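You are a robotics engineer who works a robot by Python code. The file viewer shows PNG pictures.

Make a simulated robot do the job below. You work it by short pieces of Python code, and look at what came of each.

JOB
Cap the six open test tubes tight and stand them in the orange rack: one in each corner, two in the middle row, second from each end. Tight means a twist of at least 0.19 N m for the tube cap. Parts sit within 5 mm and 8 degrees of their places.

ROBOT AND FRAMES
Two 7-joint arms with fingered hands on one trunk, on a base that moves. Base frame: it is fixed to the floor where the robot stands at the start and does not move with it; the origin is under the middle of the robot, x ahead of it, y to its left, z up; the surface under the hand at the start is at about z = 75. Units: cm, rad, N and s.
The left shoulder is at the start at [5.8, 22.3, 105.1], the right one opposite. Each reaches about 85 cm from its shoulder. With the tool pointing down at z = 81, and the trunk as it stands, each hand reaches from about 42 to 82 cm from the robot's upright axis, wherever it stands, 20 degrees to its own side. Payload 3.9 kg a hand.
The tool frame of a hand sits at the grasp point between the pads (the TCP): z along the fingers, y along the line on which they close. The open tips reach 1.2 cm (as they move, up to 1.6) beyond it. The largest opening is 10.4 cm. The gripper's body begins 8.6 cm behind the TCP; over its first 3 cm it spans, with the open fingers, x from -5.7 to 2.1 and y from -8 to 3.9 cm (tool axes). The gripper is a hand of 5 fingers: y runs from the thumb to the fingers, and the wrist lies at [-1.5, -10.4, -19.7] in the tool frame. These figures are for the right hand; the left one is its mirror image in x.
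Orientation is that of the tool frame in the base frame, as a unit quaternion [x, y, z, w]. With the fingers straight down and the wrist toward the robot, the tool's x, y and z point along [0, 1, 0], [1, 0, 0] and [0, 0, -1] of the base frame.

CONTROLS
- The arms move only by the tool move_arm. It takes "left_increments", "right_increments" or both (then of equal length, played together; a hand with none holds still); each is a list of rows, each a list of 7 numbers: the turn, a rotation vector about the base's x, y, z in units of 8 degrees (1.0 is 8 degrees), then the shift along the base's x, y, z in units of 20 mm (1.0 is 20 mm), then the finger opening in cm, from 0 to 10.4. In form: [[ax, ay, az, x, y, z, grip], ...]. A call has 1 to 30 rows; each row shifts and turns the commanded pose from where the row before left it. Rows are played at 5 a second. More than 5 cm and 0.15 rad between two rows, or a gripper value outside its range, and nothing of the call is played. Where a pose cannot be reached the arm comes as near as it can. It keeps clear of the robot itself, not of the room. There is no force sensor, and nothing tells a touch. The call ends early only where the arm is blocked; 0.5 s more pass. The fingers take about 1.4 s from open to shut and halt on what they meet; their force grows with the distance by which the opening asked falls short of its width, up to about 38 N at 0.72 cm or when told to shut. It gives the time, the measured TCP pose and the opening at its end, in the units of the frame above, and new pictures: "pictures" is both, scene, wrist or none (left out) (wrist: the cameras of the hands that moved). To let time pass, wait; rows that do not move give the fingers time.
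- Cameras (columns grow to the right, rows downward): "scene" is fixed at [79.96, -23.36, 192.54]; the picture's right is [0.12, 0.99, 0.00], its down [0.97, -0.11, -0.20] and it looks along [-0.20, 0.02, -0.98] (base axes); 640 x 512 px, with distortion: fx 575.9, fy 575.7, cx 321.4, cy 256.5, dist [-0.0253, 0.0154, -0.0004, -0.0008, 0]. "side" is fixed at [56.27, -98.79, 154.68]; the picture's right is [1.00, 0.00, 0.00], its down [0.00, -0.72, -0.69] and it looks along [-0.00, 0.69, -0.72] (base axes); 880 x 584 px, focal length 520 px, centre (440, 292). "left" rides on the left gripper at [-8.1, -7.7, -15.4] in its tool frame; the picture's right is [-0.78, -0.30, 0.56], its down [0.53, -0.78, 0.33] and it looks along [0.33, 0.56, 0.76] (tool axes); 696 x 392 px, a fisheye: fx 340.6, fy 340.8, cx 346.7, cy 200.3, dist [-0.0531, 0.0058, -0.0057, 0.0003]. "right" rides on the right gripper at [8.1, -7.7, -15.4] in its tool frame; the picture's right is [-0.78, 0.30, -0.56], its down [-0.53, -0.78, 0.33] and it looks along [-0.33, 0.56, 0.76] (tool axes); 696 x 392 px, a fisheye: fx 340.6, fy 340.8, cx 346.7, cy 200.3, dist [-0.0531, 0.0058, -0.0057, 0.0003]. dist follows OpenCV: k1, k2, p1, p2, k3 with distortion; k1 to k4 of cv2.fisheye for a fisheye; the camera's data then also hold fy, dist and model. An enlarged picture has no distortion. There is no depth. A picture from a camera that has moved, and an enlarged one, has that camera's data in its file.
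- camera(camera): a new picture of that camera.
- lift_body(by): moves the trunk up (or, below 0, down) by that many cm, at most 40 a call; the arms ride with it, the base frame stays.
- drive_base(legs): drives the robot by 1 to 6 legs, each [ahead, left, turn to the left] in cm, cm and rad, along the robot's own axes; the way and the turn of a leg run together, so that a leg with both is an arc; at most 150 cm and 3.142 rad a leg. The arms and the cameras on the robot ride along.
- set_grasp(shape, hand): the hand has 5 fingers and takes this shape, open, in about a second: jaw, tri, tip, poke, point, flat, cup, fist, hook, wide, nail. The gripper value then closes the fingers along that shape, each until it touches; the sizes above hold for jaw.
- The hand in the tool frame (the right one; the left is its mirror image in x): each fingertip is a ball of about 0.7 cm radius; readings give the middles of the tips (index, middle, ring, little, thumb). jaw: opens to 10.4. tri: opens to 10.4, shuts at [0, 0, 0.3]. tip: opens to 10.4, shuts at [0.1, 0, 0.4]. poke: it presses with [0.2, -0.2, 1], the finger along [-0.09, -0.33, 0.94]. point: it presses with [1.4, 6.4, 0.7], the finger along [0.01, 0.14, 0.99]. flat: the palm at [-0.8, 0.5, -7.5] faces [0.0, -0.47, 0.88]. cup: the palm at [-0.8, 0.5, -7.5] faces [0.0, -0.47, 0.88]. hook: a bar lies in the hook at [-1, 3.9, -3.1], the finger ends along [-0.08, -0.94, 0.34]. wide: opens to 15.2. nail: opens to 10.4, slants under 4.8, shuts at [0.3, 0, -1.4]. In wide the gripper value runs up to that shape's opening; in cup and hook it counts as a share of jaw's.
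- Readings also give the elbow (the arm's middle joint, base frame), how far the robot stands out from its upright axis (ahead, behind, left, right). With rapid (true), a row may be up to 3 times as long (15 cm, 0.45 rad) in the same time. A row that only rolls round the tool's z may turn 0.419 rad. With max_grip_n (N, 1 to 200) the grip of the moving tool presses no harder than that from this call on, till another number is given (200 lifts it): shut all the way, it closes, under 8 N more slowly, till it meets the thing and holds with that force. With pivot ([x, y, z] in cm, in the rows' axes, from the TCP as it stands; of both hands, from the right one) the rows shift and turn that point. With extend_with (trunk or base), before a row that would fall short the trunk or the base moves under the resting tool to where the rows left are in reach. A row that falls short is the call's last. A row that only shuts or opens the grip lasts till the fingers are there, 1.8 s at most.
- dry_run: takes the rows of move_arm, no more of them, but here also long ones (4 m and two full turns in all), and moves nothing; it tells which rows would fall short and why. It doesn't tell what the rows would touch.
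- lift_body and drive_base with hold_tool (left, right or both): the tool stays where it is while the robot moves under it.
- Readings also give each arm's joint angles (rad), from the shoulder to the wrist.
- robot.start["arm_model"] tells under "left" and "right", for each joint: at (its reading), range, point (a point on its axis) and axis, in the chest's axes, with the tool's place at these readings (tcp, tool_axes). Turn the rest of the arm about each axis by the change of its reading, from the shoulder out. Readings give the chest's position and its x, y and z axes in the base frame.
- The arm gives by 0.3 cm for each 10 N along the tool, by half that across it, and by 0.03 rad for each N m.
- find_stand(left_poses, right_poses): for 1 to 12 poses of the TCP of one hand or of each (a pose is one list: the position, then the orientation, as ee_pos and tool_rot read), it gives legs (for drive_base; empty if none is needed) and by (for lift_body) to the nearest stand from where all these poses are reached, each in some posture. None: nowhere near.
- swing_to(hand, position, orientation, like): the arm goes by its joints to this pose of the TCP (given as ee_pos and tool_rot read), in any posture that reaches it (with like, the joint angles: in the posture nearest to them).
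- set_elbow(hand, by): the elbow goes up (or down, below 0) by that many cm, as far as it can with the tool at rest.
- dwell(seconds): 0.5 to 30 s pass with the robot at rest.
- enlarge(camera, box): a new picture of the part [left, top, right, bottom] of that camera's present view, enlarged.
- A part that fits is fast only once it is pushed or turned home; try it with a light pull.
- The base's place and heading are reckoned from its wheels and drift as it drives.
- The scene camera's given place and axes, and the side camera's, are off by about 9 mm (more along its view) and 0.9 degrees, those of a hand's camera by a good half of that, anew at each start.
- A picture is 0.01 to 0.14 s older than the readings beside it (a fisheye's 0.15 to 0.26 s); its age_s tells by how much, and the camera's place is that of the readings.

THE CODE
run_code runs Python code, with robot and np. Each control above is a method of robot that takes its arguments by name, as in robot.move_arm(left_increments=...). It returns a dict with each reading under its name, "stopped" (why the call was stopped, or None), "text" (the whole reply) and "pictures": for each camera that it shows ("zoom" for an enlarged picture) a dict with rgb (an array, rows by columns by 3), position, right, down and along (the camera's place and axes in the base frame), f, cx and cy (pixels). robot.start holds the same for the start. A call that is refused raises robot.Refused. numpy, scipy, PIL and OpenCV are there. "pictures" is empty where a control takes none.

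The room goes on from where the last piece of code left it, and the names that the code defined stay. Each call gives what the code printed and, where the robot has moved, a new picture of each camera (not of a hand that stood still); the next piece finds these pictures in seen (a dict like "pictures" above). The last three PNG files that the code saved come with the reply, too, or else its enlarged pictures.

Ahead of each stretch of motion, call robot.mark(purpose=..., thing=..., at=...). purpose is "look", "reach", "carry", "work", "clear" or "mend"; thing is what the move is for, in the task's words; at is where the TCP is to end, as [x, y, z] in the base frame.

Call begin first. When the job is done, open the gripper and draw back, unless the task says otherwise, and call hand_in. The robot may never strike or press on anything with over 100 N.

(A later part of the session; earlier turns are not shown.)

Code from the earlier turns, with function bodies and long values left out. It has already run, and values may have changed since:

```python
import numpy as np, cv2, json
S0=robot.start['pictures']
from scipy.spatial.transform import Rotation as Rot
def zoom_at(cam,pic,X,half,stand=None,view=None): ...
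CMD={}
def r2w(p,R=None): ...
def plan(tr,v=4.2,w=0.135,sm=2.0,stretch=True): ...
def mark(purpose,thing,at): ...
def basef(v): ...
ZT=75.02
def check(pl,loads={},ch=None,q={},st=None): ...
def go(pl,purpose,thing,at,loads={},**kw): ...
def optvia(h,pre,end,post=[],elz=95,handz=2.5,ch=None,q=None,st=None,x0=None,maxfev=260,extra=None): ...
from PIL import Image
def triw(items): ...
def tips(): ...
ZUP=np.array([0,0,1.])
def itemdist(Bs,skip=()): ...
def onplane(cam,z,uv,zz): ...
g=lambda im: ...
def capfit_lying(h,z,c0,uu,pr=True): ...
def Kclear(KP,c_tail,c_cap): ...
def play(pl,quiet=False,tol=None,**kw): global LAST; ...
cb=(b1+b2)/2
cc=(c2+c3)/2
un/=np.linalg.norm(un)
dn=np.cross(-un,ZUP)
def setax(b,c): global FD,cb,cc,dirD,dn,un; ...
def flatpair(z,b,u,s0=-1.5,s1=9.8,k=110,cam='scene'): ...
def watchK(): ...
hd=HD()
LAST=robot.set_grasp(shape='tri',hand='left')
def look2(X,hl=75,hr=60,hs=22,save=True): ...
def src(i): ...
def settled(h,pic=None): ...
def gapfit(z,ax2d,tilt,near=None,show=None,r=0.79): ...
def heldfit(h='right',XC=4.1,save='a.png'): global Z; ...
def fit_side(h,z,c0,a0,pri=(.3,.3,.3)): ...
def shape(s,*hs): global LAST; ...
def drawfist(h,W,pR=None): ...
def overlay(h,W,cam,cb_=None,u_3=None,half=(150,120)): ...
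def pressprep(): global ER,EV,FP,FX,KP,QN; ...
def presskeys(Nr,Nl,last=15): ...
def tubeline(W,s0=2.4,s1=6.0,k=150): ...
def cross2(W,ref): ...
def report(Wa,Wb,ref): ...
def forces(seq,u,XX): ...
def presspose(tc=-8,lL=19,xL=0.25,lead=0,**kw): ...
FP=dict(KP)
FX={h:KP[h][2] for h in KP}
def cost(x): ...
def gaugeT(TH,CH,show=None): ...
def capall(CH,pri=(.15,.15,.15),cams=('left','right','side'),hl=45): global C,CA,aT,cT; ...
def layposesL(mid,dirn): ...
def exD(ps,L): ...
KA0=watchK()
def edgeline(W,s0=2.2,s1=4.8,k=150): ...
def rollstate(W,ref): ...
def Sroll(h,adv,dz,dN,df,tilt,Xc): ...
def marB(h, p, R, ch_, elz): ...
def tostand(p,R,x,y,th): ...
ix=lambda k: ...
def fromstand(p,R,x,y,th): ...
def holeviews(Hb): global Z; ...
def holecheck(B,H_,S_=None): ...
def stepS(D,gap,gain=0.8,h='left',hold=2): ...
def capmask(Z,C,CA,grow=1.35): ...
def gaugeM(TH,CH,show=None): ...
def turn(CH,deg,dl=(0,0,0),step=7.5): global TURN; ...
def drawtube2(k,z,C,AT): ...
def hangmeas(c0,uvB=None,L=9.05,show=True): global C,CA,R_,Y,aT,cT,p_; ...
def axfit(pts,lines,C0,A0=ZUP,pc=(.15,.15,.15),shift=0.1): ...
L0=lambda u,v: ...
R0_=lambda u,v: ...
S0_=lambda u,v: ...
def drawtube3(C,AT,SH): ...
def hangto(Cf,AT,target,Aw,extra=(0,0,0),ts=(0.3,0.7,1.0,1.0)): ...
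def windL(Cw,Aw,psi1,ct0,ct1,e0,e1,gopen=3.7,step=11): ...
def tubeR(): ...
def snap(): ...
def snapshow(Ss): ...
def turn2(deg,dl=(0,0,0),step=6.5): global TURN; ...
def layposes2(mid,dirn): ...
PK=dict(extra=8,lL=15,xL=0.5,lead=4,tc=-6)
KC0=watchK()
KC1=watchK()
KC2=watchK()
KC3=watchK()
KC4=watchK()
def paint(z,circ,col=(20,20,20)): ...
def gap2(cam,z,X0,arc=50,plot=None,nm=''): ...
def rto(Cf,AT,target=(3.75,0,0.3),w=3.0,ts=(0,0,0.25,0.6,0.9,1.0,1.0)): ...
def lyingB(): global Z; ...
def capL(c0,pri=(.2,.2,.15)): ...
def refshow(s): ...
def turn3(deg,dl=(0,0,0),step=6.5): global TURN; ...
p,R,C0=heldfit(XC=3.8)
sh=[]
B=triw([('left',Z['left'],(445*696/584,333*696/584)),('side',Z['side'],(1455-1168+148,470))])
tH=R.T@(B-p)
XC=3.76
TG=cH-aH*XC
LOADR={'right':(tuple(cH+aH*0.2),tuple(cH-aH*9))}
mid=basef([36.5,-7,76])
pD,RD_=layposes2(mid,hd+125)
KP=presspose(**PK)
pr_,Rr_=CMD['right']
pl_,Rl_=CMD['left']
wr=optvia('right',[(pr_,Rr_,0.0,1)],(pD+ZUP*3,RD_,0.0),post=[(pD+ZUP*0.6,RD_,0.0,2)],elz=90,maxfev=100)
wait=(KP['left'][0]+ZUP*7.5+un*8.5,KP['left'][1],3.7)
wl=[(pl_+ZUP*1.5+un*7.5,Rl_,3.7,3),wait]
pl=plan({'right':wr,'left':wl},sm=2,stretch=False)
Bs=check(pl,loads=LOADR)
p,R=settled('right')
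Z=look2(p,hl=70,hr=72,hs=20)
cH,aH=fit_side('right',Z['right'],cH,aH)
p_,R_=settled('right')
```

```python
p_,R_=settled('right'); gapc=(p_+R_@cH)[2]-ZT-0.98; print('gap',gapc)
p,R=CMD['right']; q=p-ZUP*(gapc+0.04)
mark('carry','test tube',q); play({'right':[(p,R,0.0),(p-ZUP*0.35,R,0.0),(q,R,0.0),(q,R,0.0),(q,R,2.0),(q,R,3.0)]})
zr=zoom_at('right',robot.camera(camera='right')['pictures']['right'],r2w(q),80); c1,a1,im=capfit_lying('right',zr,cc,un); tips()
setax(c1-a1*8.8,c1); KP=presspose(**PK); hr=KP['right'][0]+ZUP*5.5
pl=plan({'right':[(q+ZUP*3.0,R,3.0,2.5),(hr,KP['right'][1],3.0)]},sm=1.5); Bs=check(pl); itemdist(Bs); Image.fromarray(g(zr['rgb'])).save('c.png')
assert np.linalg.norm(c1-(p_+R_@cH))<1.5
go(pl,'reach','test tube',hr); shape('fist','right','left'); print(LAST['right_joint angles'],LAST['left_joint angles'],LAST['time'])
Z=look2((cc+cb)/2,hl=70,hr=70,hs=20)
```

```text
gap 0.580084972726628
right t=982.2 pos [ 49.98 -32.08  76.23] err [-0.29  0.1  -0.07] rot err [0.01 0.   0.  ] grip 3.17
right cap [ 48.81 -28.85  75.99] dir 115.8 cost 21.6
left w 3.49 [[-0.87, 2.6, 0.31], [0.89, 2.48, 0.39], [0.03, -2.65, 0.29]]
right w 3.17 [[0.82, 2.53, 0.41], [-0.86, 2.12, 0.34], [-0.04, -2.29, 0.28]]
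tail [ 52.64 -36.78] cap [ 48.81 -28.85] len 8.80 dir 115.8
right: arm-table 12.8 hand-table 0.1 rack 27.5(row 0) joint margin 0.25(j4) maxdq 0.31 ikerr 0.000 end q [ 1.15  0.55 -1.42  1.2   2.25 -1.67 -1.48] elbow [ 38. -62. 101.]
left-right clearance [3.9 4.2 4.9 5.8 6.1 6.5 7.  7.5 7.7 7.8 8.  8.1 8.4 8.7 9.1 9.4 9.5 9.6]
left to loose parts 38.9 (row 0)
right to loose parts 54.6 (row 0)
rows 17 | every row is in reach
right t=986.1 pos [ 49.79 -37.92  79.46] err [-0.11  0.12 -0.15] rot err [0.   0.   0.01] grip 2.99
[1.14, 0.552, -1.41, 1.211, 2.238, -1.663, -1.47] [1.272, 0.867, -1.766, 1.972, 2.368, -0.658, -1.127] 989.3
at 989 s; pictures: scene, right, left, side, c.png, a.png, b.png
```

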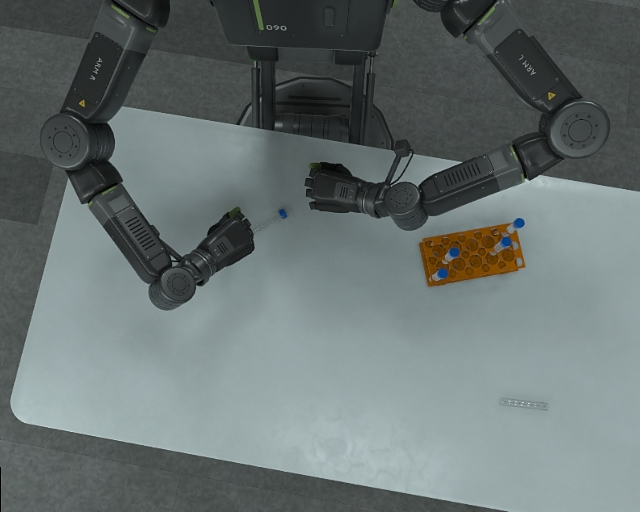

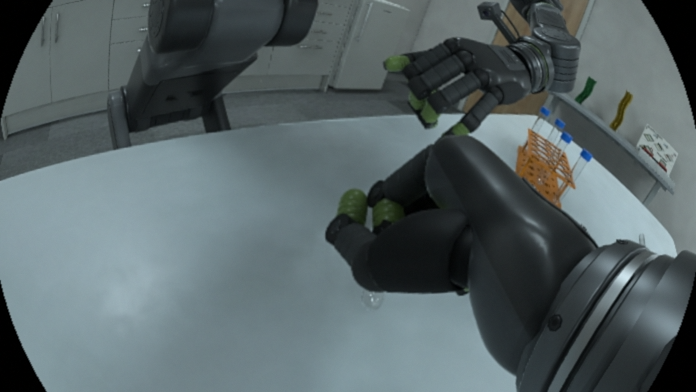

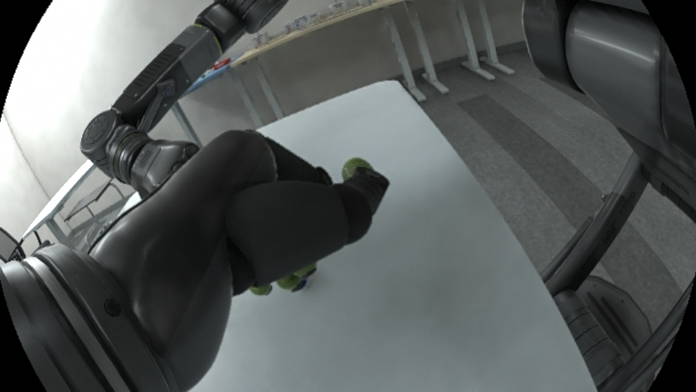

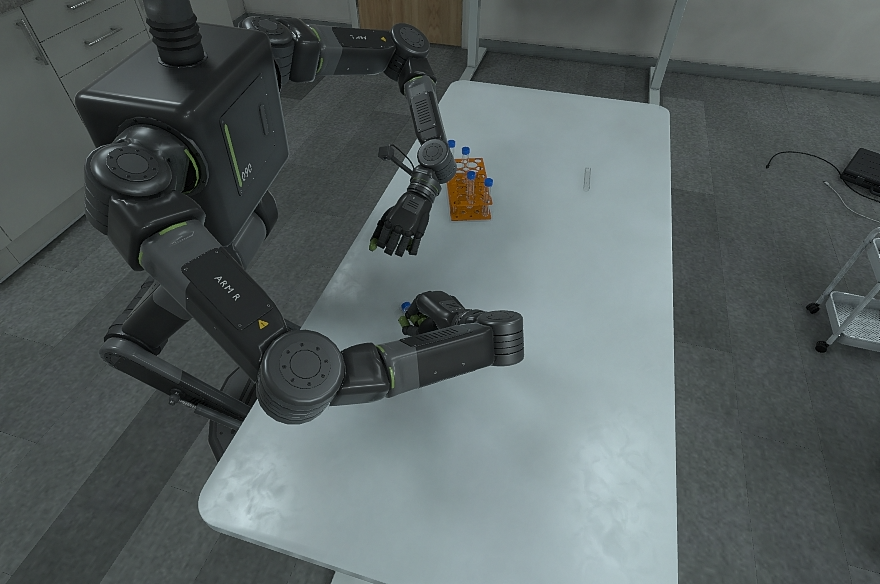

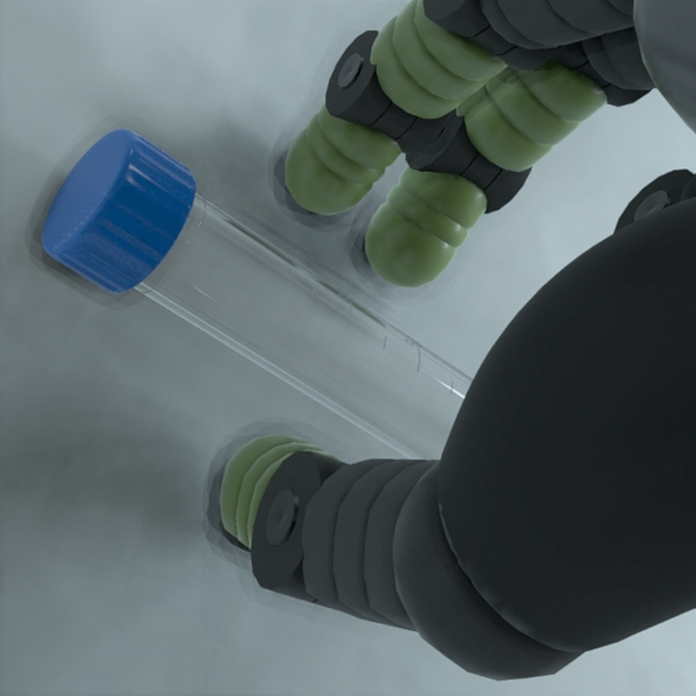

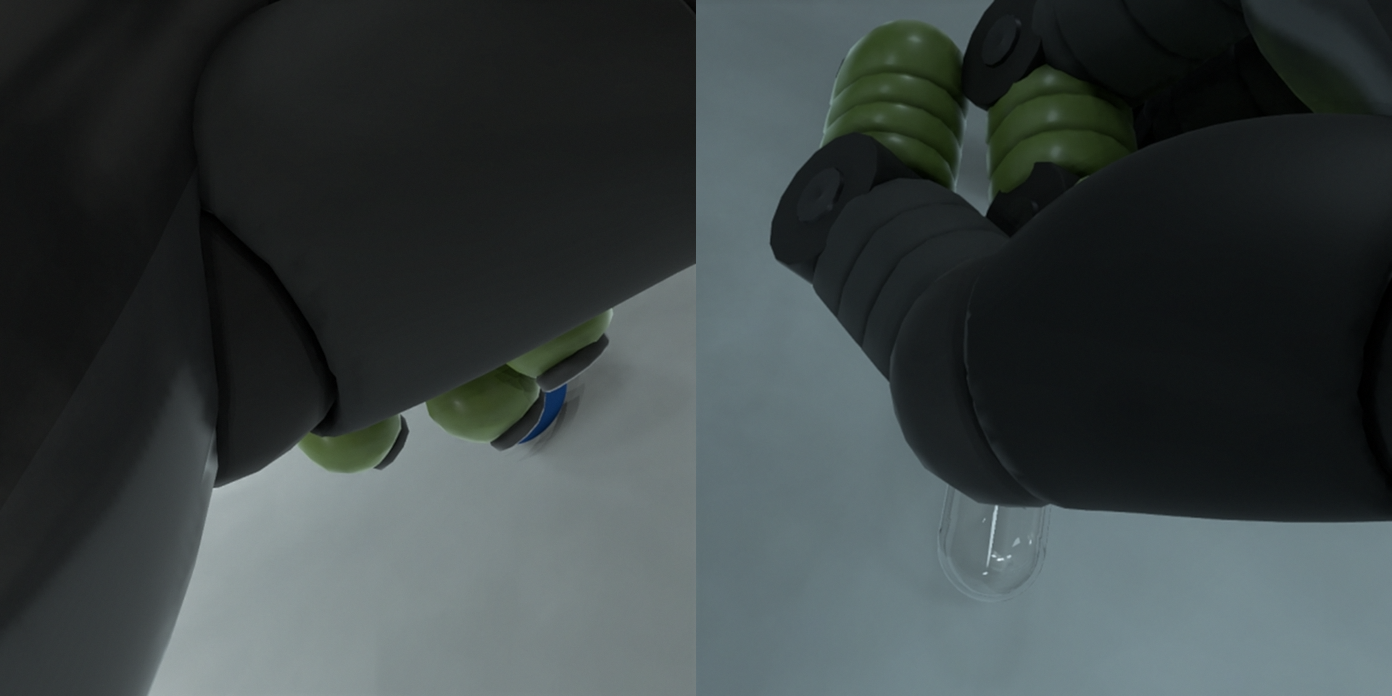

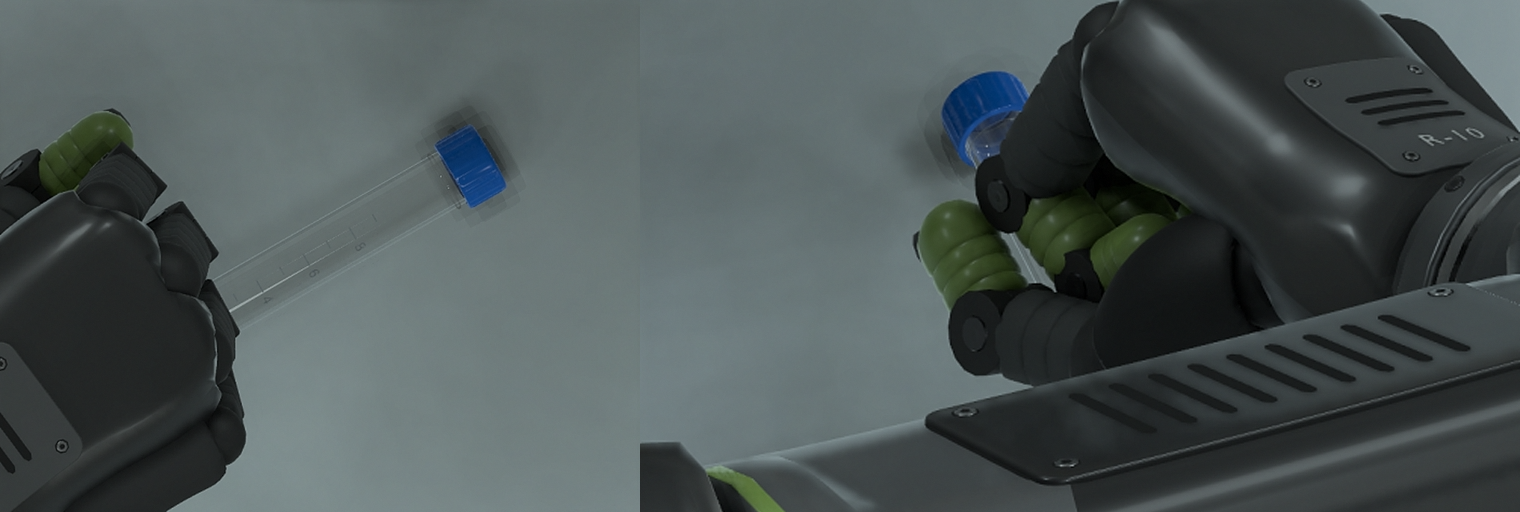

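```python
cS,aS,im=capfit_lying('scene',Z['scene'],c1,a1); c2,a2,i2=capfit_lying('side',Z['side'],c1,a1)
bR=onplane('right',Z['right'],(992-696,547),ZT+0.775); print('tail by right cam',bR,np.linalg.norm(bR-c1),np.linalg.norm(bR-cS),np.linalg.norm(bR-c2))
u3=(cS-bR)/np.linalg.norm(cS-bR); zs=zoom_at('scene',S0['scene'],(bR+cS)/2,34)
Image.fromarray(np.vstack([flatpair(zs,bR,u3),flatpair(Z['right'],bR,u3,cam='right')])).save('a.png')
print(LAST['right_fingertips'],KA0['rd']['right_fingertips']); print(LAST['left_fingertips'],KA0['rd']['left_fingertips'])
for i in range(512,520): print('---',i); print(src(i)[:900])
```

```text
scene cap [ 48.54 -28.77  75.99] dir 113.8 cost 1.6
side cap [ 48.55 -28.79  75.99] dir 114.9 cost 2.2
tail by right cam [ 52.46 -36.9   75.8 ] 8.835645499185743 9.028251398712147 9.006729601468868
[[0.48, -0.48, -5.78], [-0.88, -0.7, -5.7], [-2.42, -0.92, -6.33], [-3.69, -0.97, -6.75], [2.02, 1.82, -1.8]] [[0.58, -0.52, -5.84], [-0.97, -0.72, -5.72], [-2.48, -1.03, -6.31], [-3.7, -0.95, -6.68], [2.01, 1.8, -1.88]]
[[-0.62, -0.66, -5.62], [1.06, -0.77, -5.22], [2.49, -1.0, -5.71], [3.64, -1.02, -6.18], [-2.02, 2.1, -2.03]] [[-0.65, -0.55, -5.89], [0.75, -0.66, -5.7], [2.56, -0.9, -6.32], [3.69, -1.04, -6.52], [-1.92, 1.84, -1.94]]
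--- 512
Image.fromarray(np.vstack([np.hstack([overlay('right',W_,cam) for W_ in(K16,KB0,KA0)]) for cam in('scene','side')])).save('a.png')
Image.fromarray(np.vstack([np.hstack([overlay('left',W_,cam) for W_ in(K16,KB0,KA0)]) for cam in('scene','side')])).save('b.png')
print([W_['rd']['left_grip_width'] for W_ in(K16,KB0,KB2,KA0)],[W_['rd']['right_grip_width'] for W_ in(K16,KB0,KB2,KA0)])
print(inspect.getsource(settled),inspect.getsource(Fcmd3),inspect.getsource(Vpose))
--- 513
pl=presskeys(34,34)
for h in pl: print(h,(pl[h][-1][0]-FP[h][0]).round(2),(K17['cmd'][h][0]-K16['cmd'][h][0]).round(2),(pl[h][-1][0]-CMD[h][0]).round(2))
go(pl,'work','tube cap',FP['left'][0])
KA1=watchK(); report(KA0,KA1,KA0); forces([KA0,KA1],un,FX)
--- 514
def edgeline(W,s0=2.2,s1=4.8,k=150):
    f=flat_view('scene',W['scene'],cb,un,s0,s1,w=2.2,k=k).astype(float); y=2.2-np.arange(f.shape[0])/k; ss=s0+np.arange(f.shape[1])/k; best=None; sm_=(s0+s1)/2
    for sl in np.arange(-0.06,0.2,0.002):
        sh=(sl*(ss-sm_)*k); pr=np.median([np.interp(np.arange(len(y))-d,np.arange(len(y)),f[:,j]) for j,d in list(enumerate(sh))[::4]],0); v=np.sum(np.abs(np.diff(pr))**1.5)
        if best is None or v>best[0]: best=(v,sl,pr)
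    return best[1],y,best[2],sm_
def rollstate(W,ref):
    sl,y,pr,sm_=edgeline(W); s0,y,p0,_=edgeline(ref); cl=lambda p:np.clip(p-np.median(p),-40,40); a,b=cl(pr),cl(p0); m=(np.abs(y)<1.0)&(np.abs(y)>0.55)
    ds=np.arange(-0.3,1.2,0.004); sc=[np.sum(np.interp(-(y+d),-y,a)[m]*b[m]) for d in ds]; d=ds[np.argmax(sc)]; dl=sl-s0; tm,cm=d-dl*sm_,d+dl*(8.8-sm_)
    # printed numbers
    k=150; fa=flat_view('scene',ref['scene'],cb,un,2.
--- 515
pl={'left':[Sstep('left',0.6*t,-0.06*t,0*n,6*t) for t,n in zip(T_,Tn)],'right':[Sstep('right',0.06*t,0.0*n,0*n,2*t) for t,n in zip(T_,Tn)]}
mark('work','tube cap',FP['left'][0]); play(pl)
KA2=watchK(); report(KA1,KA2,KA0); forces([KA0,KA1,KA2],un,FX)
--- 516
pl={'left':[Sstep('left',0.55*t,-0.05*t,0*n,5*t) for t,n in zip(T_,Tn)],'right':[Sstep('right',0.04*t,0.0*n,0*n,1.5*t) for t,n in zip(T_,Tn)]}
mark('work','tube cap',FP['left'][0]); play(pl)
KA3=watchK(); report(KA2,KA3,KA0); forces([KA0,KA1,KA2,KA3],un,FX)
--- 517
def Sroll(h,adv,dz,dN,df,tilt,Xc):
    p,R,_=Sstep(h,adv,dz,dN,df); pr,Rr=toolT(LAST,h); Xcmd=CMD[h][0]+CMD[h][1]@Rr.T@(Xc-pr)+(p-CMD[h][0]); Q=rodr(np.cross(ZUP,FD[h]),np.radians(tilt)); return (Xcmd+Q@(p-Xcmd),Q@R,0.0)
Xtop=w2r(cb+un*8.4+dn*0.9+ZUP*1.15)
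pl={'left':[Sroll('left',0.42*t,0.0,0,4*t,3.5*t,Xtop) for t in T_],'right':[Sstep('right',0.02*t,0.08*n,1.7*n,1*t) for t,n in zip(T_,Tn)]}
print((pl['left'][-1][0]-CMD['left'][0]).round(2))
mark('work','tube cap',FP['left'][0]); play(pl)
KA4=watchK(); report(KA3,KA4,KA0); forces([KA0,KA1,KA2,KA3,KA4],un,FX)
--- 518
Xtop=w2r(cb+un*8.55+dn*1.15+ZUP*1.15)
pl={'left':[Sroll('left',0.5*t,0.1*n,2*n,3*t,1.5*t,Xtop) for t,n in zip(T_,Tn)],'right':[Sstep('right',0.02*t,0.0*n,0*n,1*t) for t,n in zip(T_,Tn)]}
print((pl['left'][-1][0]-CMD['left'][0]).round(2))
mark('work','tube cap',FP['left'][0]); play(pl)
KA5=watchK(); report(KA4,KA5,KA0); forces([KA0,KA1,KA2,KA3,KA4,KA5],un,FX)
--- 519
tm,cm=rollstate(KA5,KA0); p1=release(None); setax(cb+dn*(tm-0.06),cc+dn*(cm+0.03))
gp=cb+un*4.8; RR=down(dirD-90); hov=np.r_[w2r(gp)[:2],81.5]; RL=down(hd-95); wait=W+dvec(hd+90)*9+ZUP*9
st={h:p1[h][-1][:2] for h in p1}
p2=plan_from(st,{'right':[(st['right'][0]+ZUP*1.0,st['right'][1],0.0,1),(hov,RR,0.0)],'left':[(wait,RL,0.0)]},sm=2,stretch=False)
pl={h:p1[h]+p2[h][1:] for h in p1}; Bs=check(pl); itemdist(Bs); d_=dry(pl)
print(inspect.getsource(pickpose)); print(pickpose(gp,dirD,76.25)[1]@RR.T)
at 989 s; pictures: a.png
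```

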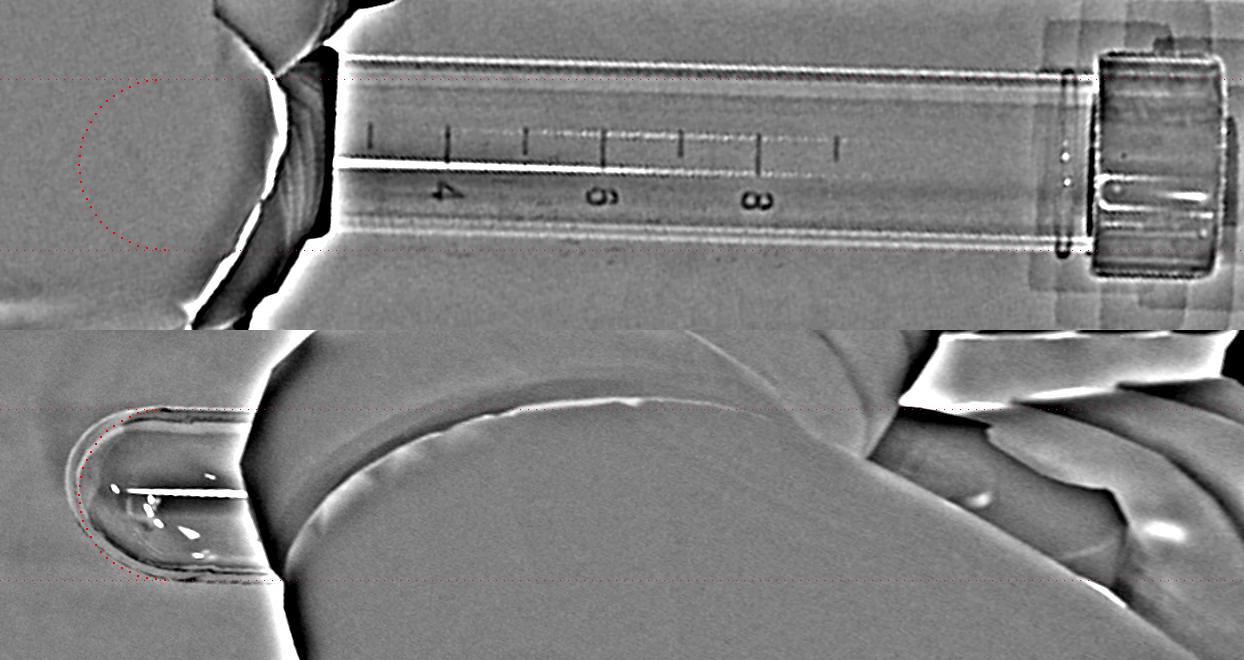

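```python
setax(np.array([52.43,-36.91,75.8]),np.array([48.73,-28.86,76])); KP=presspose(**PK); print(Kclear(KP,cb,cc))
pl=plan({'left':[(KP['left'][0]+ZUP*3.5+un*1.5,KP['left'][1],0.0,4),(KP['left'][0]+ZUP*0.9,KP['left'][1],0.0,2)],'right':[(KP['right'][0]+ZUP*1.1,KP['right'][1],0.0,6)]},sm=1.5); Bs=check(pl); itemdist(Bs)
go(pl,'reach','tube cap',KP['left'][0]+ZUP*0.9)
KD0=watchK(); u3=(cc-cb)/np.linalg.norm(cc-cb)
pressprep(); print(tubeline(KD0)); print(LAST['left_fingertips'],LAST['right_fingertips'])
Image.fromarray(np.vstack([np.hstack([overlay('right',W_,cam) for W_ in(KA0,KC0,KD0)]) for cam in('scene','side')])).save('a.png')
Image.fromarray(np.vstack([np.hstack([overlay('left',W_,cam) for W_ in(KA0,KC0,KD0)]) for cam in('scene','side')])).save('b.png')
Image.fromarray(np.vstack([drawfist('right',KD0),drawfist('left',KD0)])).save('c.png')
```

```text
tail [ 52.43 -36.91] cap [ 48.73 -28.86] len 8.86 dir 114.7

  right table 0.90(43) i 1.68/6.78 m 0.19/5.91 r 0.18/6.32 l 1.43/7.52 th 2.55/7.29
  left table 1.22(43) i 1.36/1.03 m 0.44/0.23 r 0.67/0.96 l 2.01/2.33 th 1.59/1.29
  gap 4.09 (23,13)
left: arm-table 8.3 hand-table 2.1 rack 6.7(row 8) joint margin 0.46(j5) maxdq 0.07 ikerr 0.000 end q [ 1.15  0.55 -1.73  1.58  2.41 -0.71 -1.24] elbow [ 50.  13. 100.]
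right: arm-table 8.4 hand-table 2.0 rack 33.8(row 3) joint margin 0.34(j6) maxdq 0.02 ikerr 0.000 end q [ 1.08  0.51 -1.43  1.1   2.21 -1.64 -1.56] elbow [ 38. -61.  99.]
left-right clearance [12.4 11.8 10.4  8.8  7.3  5.8  4.9  4.3  4.1]
left to loose parts 37.1 (row 8)
right to loose parts 57.4 (row 8)
rows 8 | every row is in reach
left t=991.4 pos [ 47.13 -28.28  75.61] err [ 0.03 -0.1   0.19] rot err [-0.  0.  0.] grip 9.54
right t=991.4 pos [ 49.52 -38.08  75.04] err [-0.14  0.04 -0.17] rot err [0. 0. 0.] grip 0.00
{'left': array([-0.04,  0.1 , -0.22]), 'right': array([0.15, 0.  , 0.22])} {'left': array([ 0., -0., -0.]), 'right': array([-0.  , -0.01, -0.  ])}
(np.float64(5.551115123125783e-17), [])
[[-0.62, -0.63, -5.79], [1.01, -0.73, -5.7], [2.56, -0.97, -6.36], [3.78, -0.98, -6.68], [-2.04, 1.71, -1.87]] [[0.48, -0.48, -5.78], [-0.88, -0.7, -5.7], [-2.42, -0.92, -6.33], [-3.69, -0.97, -6.75], [2.02, 1.82, -1.8]]
at 991 s; pictures: scene, right, left, side, a.png, b.png, c.png
```

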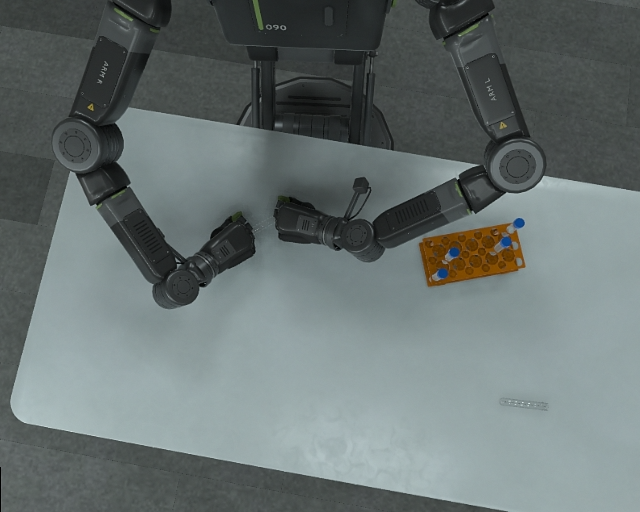

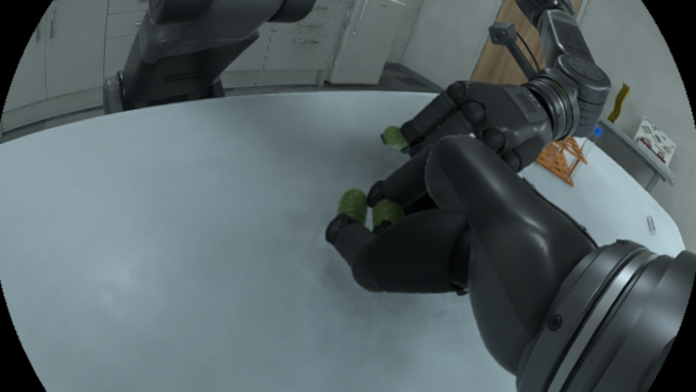

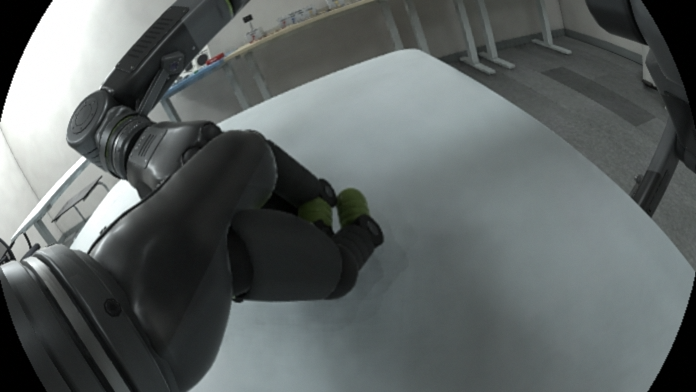

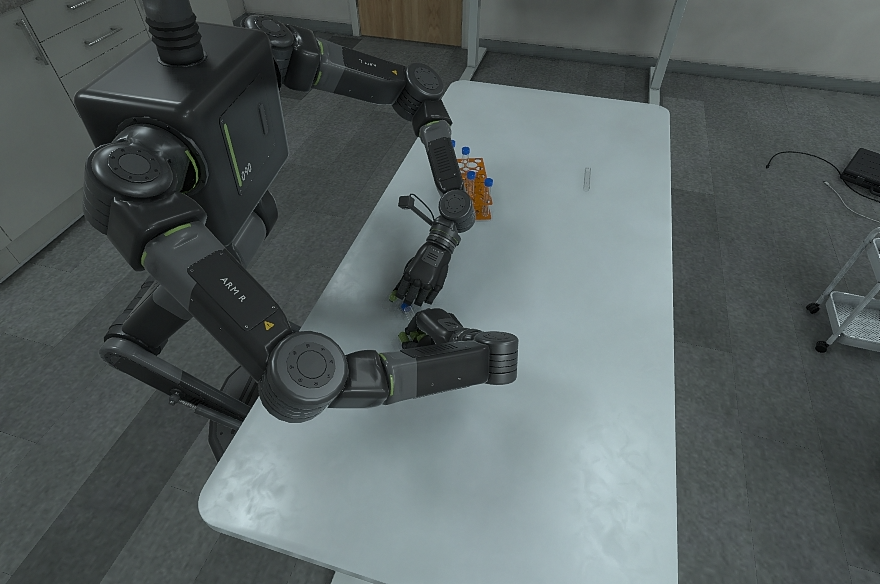

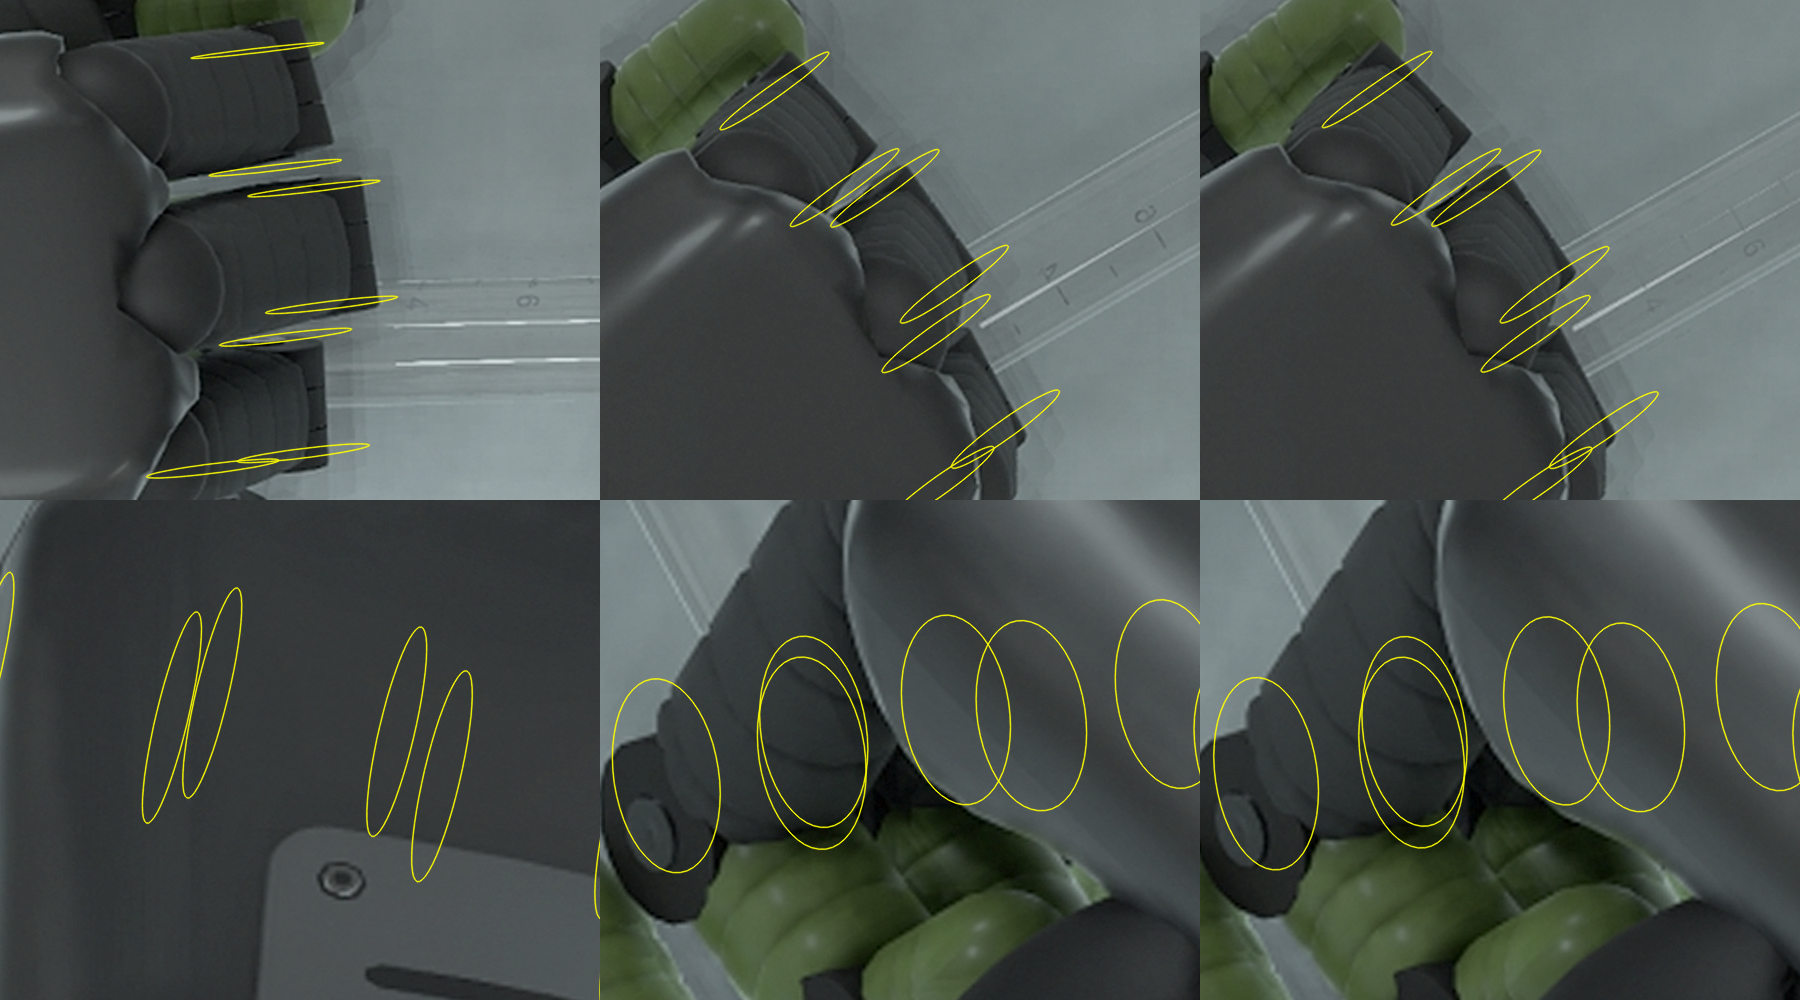

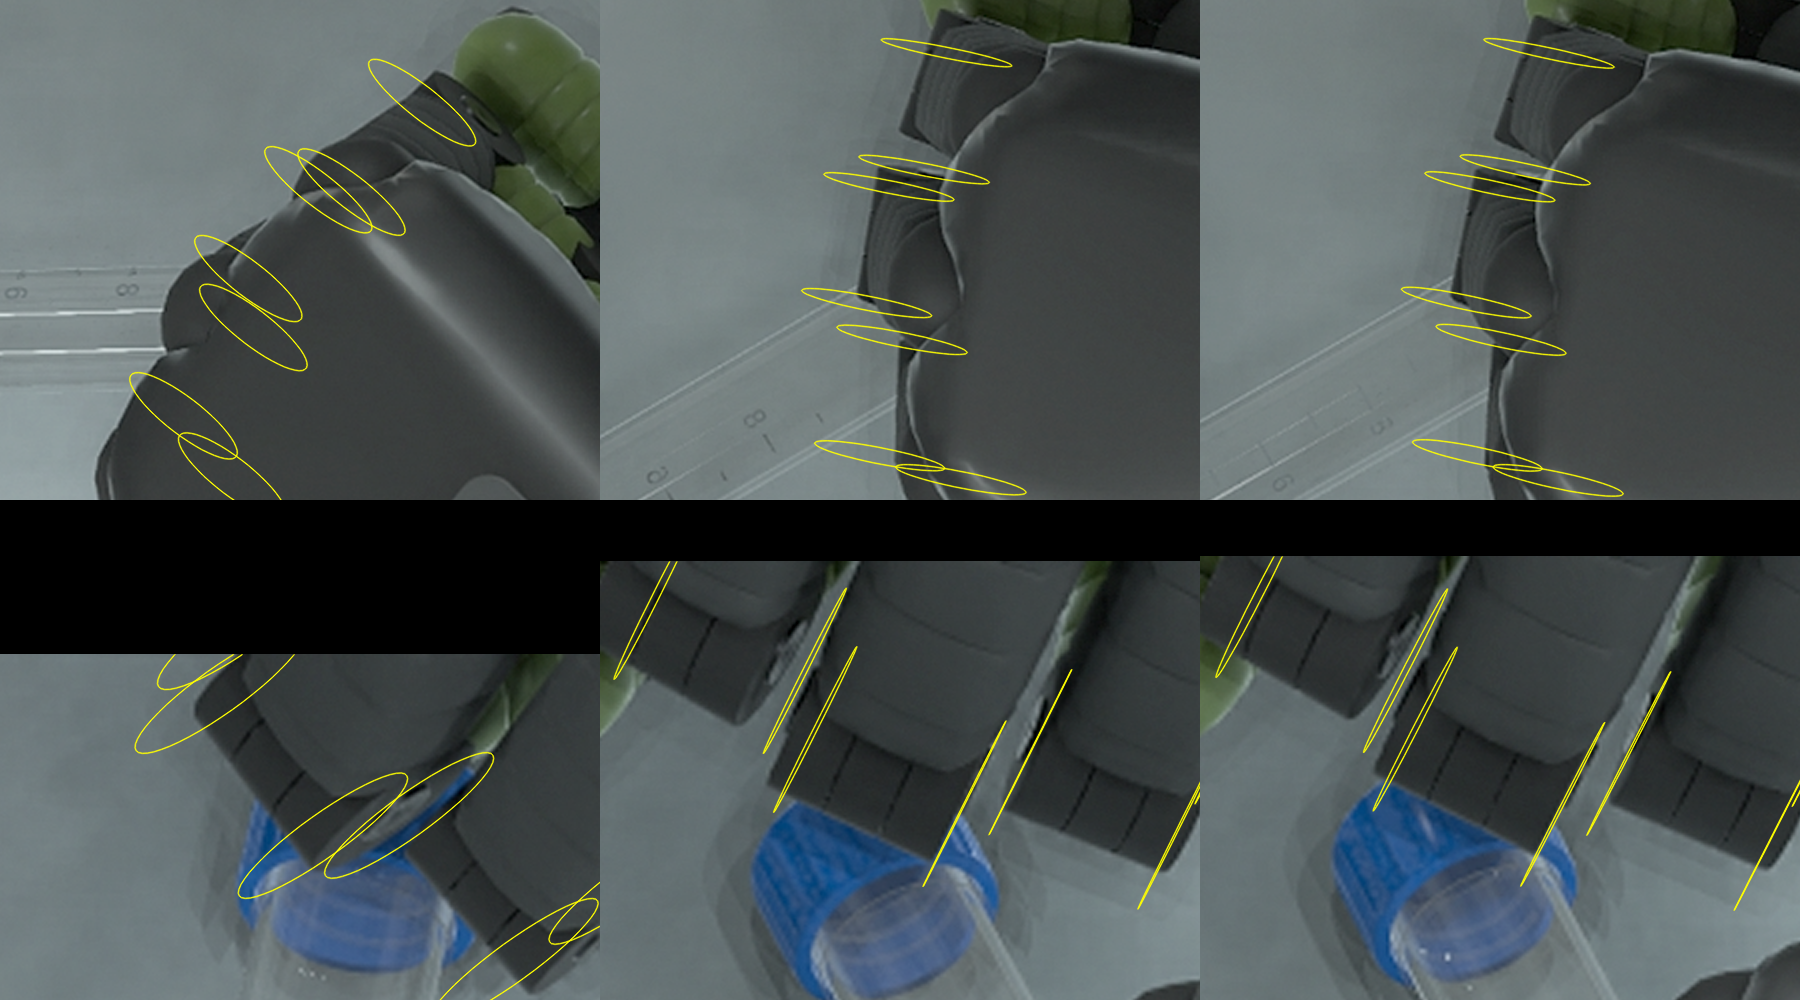

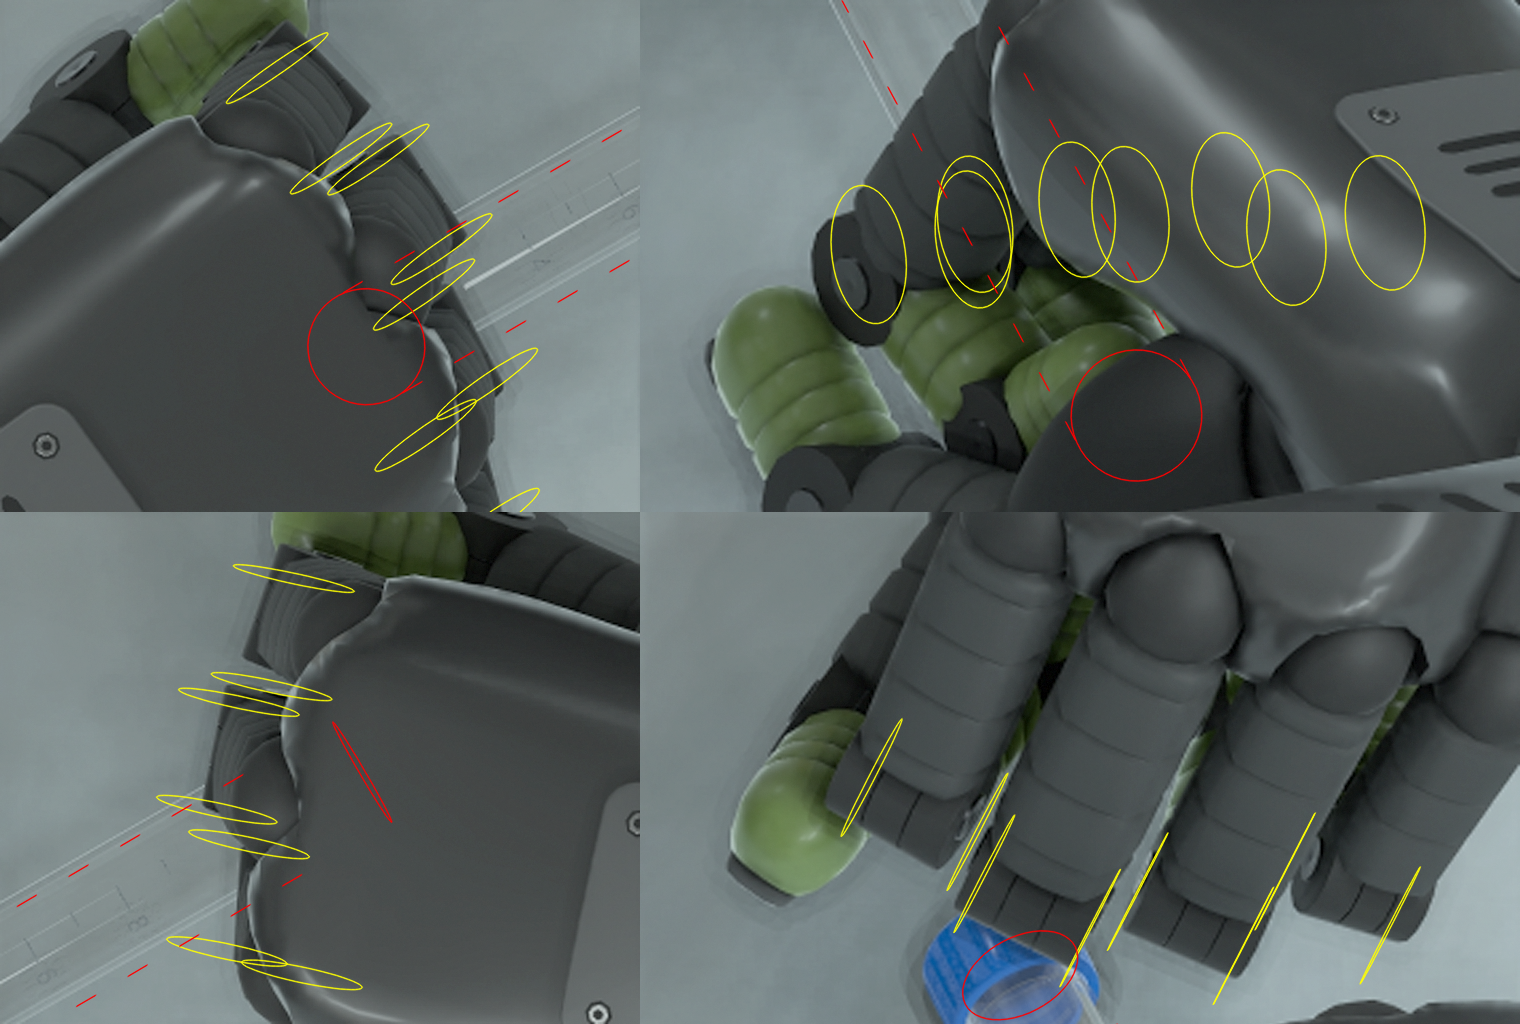

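```python
sv=(cb.copy(),cc.copy()); setax(np.array([52.58,-36.65,75.8]),np.array([48.76,-28.70,76]))
for W_ in (KC1,KC2,KC3,KC4): cross2(W_,KC0)
setax(*sv)
```

```text
tail [ 52.58 -36.65] cap [ 48.76 -28.7 ] len 8.82 dir 115.7
tail moved 0.05 cap moved 0.26 (15 deg)
along tube 8.41 along link 0.09 dist 1.93 slope -6.5
tail moved 0.06 cap moved 0.52 (30 deg)
along tube 8.39 along link 0.01 dist 1.96 slope -6.4
tail moved -0.07 cap moved 0.79 (46 deg)
along tube 8.67 along link -0.31 dist 1.91 slope -3.5
tail moved -0.05 cap moved 0.93 (55 deg)
along tube 8.88 along link -0.67 dist 1.84 slope -2.4
tail [ 52.43 -36.91] cap [ 48.73 -28.86] len 8.86 dir 114.7
at 991 s; pictures: b.png
```

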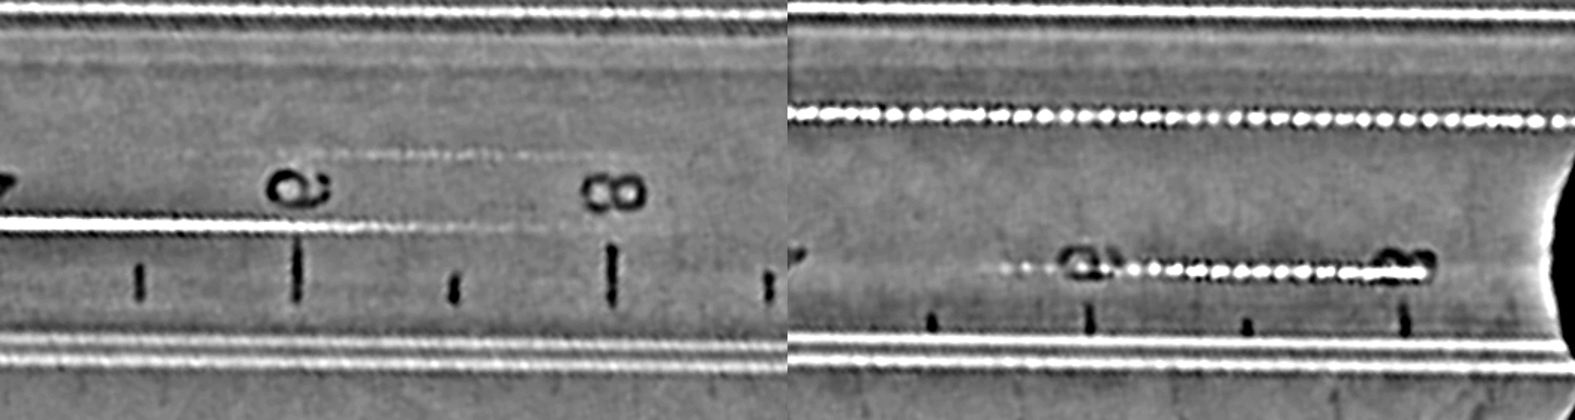

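```python
for n in range(2,6): forces([KC0,KC1,KC2,KC3,KC4][:n],un,FX)
sh_=un*0.12+dn*0.10; KP['left']=(KP['left'][0]+sh_,KP['left'][1],KP['left'][2]+sh_); FP['left']=KP['left']; FX['left']=KP['left'][2]
pl=presskeys(35,35)
for h in pl: print(h,(pl[h][-1][0]-FP[h][0]).round(2),(pl[h][-1][0]-CMD[h][0]).round(2),(KC1['cmd'][h][0]-KC0['cmd'][h][0]).round(2))
go(pl,'work','tube cap',FP['left'][0])
KD1=watchK(); report(KD0,KD1,KD0); forces([KD0,KD1],un,FX)
```

```text
right give along push 0.03 axial 0.13 up 1.65 -> N 40.7 push 15.3 ax 3.3 | per N [-0.01  0.05] per push [ 0.04 -0.01] resid [ 0.  -0.1  0.2 -0.5  1.1  0.4]
left give along push 0.43 axial -0.42 up 1.88 -> N 38.9 push 5.2 ax 2.6 | per N [0.   0.05] per push [0.05 0.  ] resid [ 0.1 -0.1 -0.1 -0.8 -0.1 -0.2]
right give along push 0.14 axial 0.04 up 1.63 -> N 41.0 push 18.3 ax 1.4 | per N [-0.01  0.05] per push [ 0.04 -0.01] resid [-0.  -0.   0.2 -0.3  1.   0.1]
left give along push 0.63 axial -0.36 up 1.87 -> N 39.4 push 9.2 ax 5.4 | per N [0.   0.05] per push [0.05 0.  ] resid [ 0.1  0.  -0.1 -0.1 -0.5 -0.3]
right give along push 0.07 axial 0.15 up 1.66 -> N 41.1 push 16.4 ax 3.9 | per N [-0.01  0.05] per push [ 0.04 -0.01] resid [ 0.  -0.1  0.2 -0.3  0.8  0.4]
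left give along push 0.65 axial -0.36 up 1.82 -> N 38.7 push 9.7 ax 5.7 | per N [0.   0.05] per push [0.05 0.  ] resid [ 0.1 -0.  -0.2 -0.1 -0.8 -0.2]
right give along push 0.07 axial 0.10 up 1.70 -> N 42.2 push 16.8 ax 2.8 | per N [-0.01  0.05] per push [ 0.04 -0.01] resid [-0.  -0.1  0.3 -0.3  1.4  0.3]
left give along push 0.78 axial -0.41 up 1.87 -> N 39.5 push 11.9 ax 5.2 | per N [0.   0.05] per push [0.05 0.  ] resid [ 0.1 -0.1 -0.3  0.1 -1.6  0.3]
left [-1.08 -0.11 -2.1 ] [-1.22 -0.04 -3.  ] [-1.04 -0.29 -2.9 ]
right [ 0.04 -0.1  -1.44] [ 0.04 -0.1  -2.54] [-0.15  0.01 -2.65]
rows 10 | every row is in reach
left t=993.9 pos [ 46.48 -28.46  74.52] err [ 0.6  -0.24  2.1 ] rot err [-0.03 -0.03  0.01] grip 9.54
right t=993.9 pos [ 49.45 -38.24  74.24] err [-0.25 -0.02  1.57] rot err [ 0.03 -0.03  0.01] grip 0.00
right tcp [ 0.01 -0.02 -0.92] corr [ 0.08  0.14 -0.12] contact fwd -0.00 ax -0.03 up -0.89 | d(err) [-0.02  0.08  1.63] along FD 0.01
left tcp [-0.75 -0.22 -1.15] corr [-0.1  -0.04 -0.06] contact fwd 0.82 ax 0.09 up -1.13 | d(err) [ 0.47 -0.18  1.86] along FD -0.35
right N 42 push 18 axial 0 | give [-0.1  -0.01  1.8 ] [ 31. -36.   5.] resid [ 0.6 -0.4 -0.8  0.9 -0.5  0.7] | real-plan [-0.21 -0.12  0.13] [ 2. -3.  1.]
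left N 40 push 5 axial 5 | give [ 0.56 -0.14  1.88] [-29. -26.   6.] resid [-0.1 -0.   0.1  0.2 -0.   0.3] | real-plan [-0.48 -0.35 -0.  ] [ -0.  -9. -13.]
tail N 39 push 11.7 ax -1 | cap N 37 push 8.7 ax 2 | twist 0.173 chi2 2.7
tail moved 0.06 cap moved 0.27 (16 deg)
along tube 8.53 along link 0.11 dist 1.95 slope -6.9
right give along push -0.01 axial 0.08 up 1.63 -> N 39.5 push 14.6 ax 2.7 | per N [-0.02  0.05] per push [ 0.04 -0.01] resid [ 0.3 -0.2 -0.1  0.5  0.2  1.1]
left give along push 0.35 axial -0.36 up 1.86 -> N 39.2 push 3.6 ax 4.3 | per N [0.   0.05] per push [0.05 0.  ] resid [-0.  -0.   0.   0.2 -0.1  0.3]
at 994 s; pictures: scene, right, left, side, a.png, b.png
```

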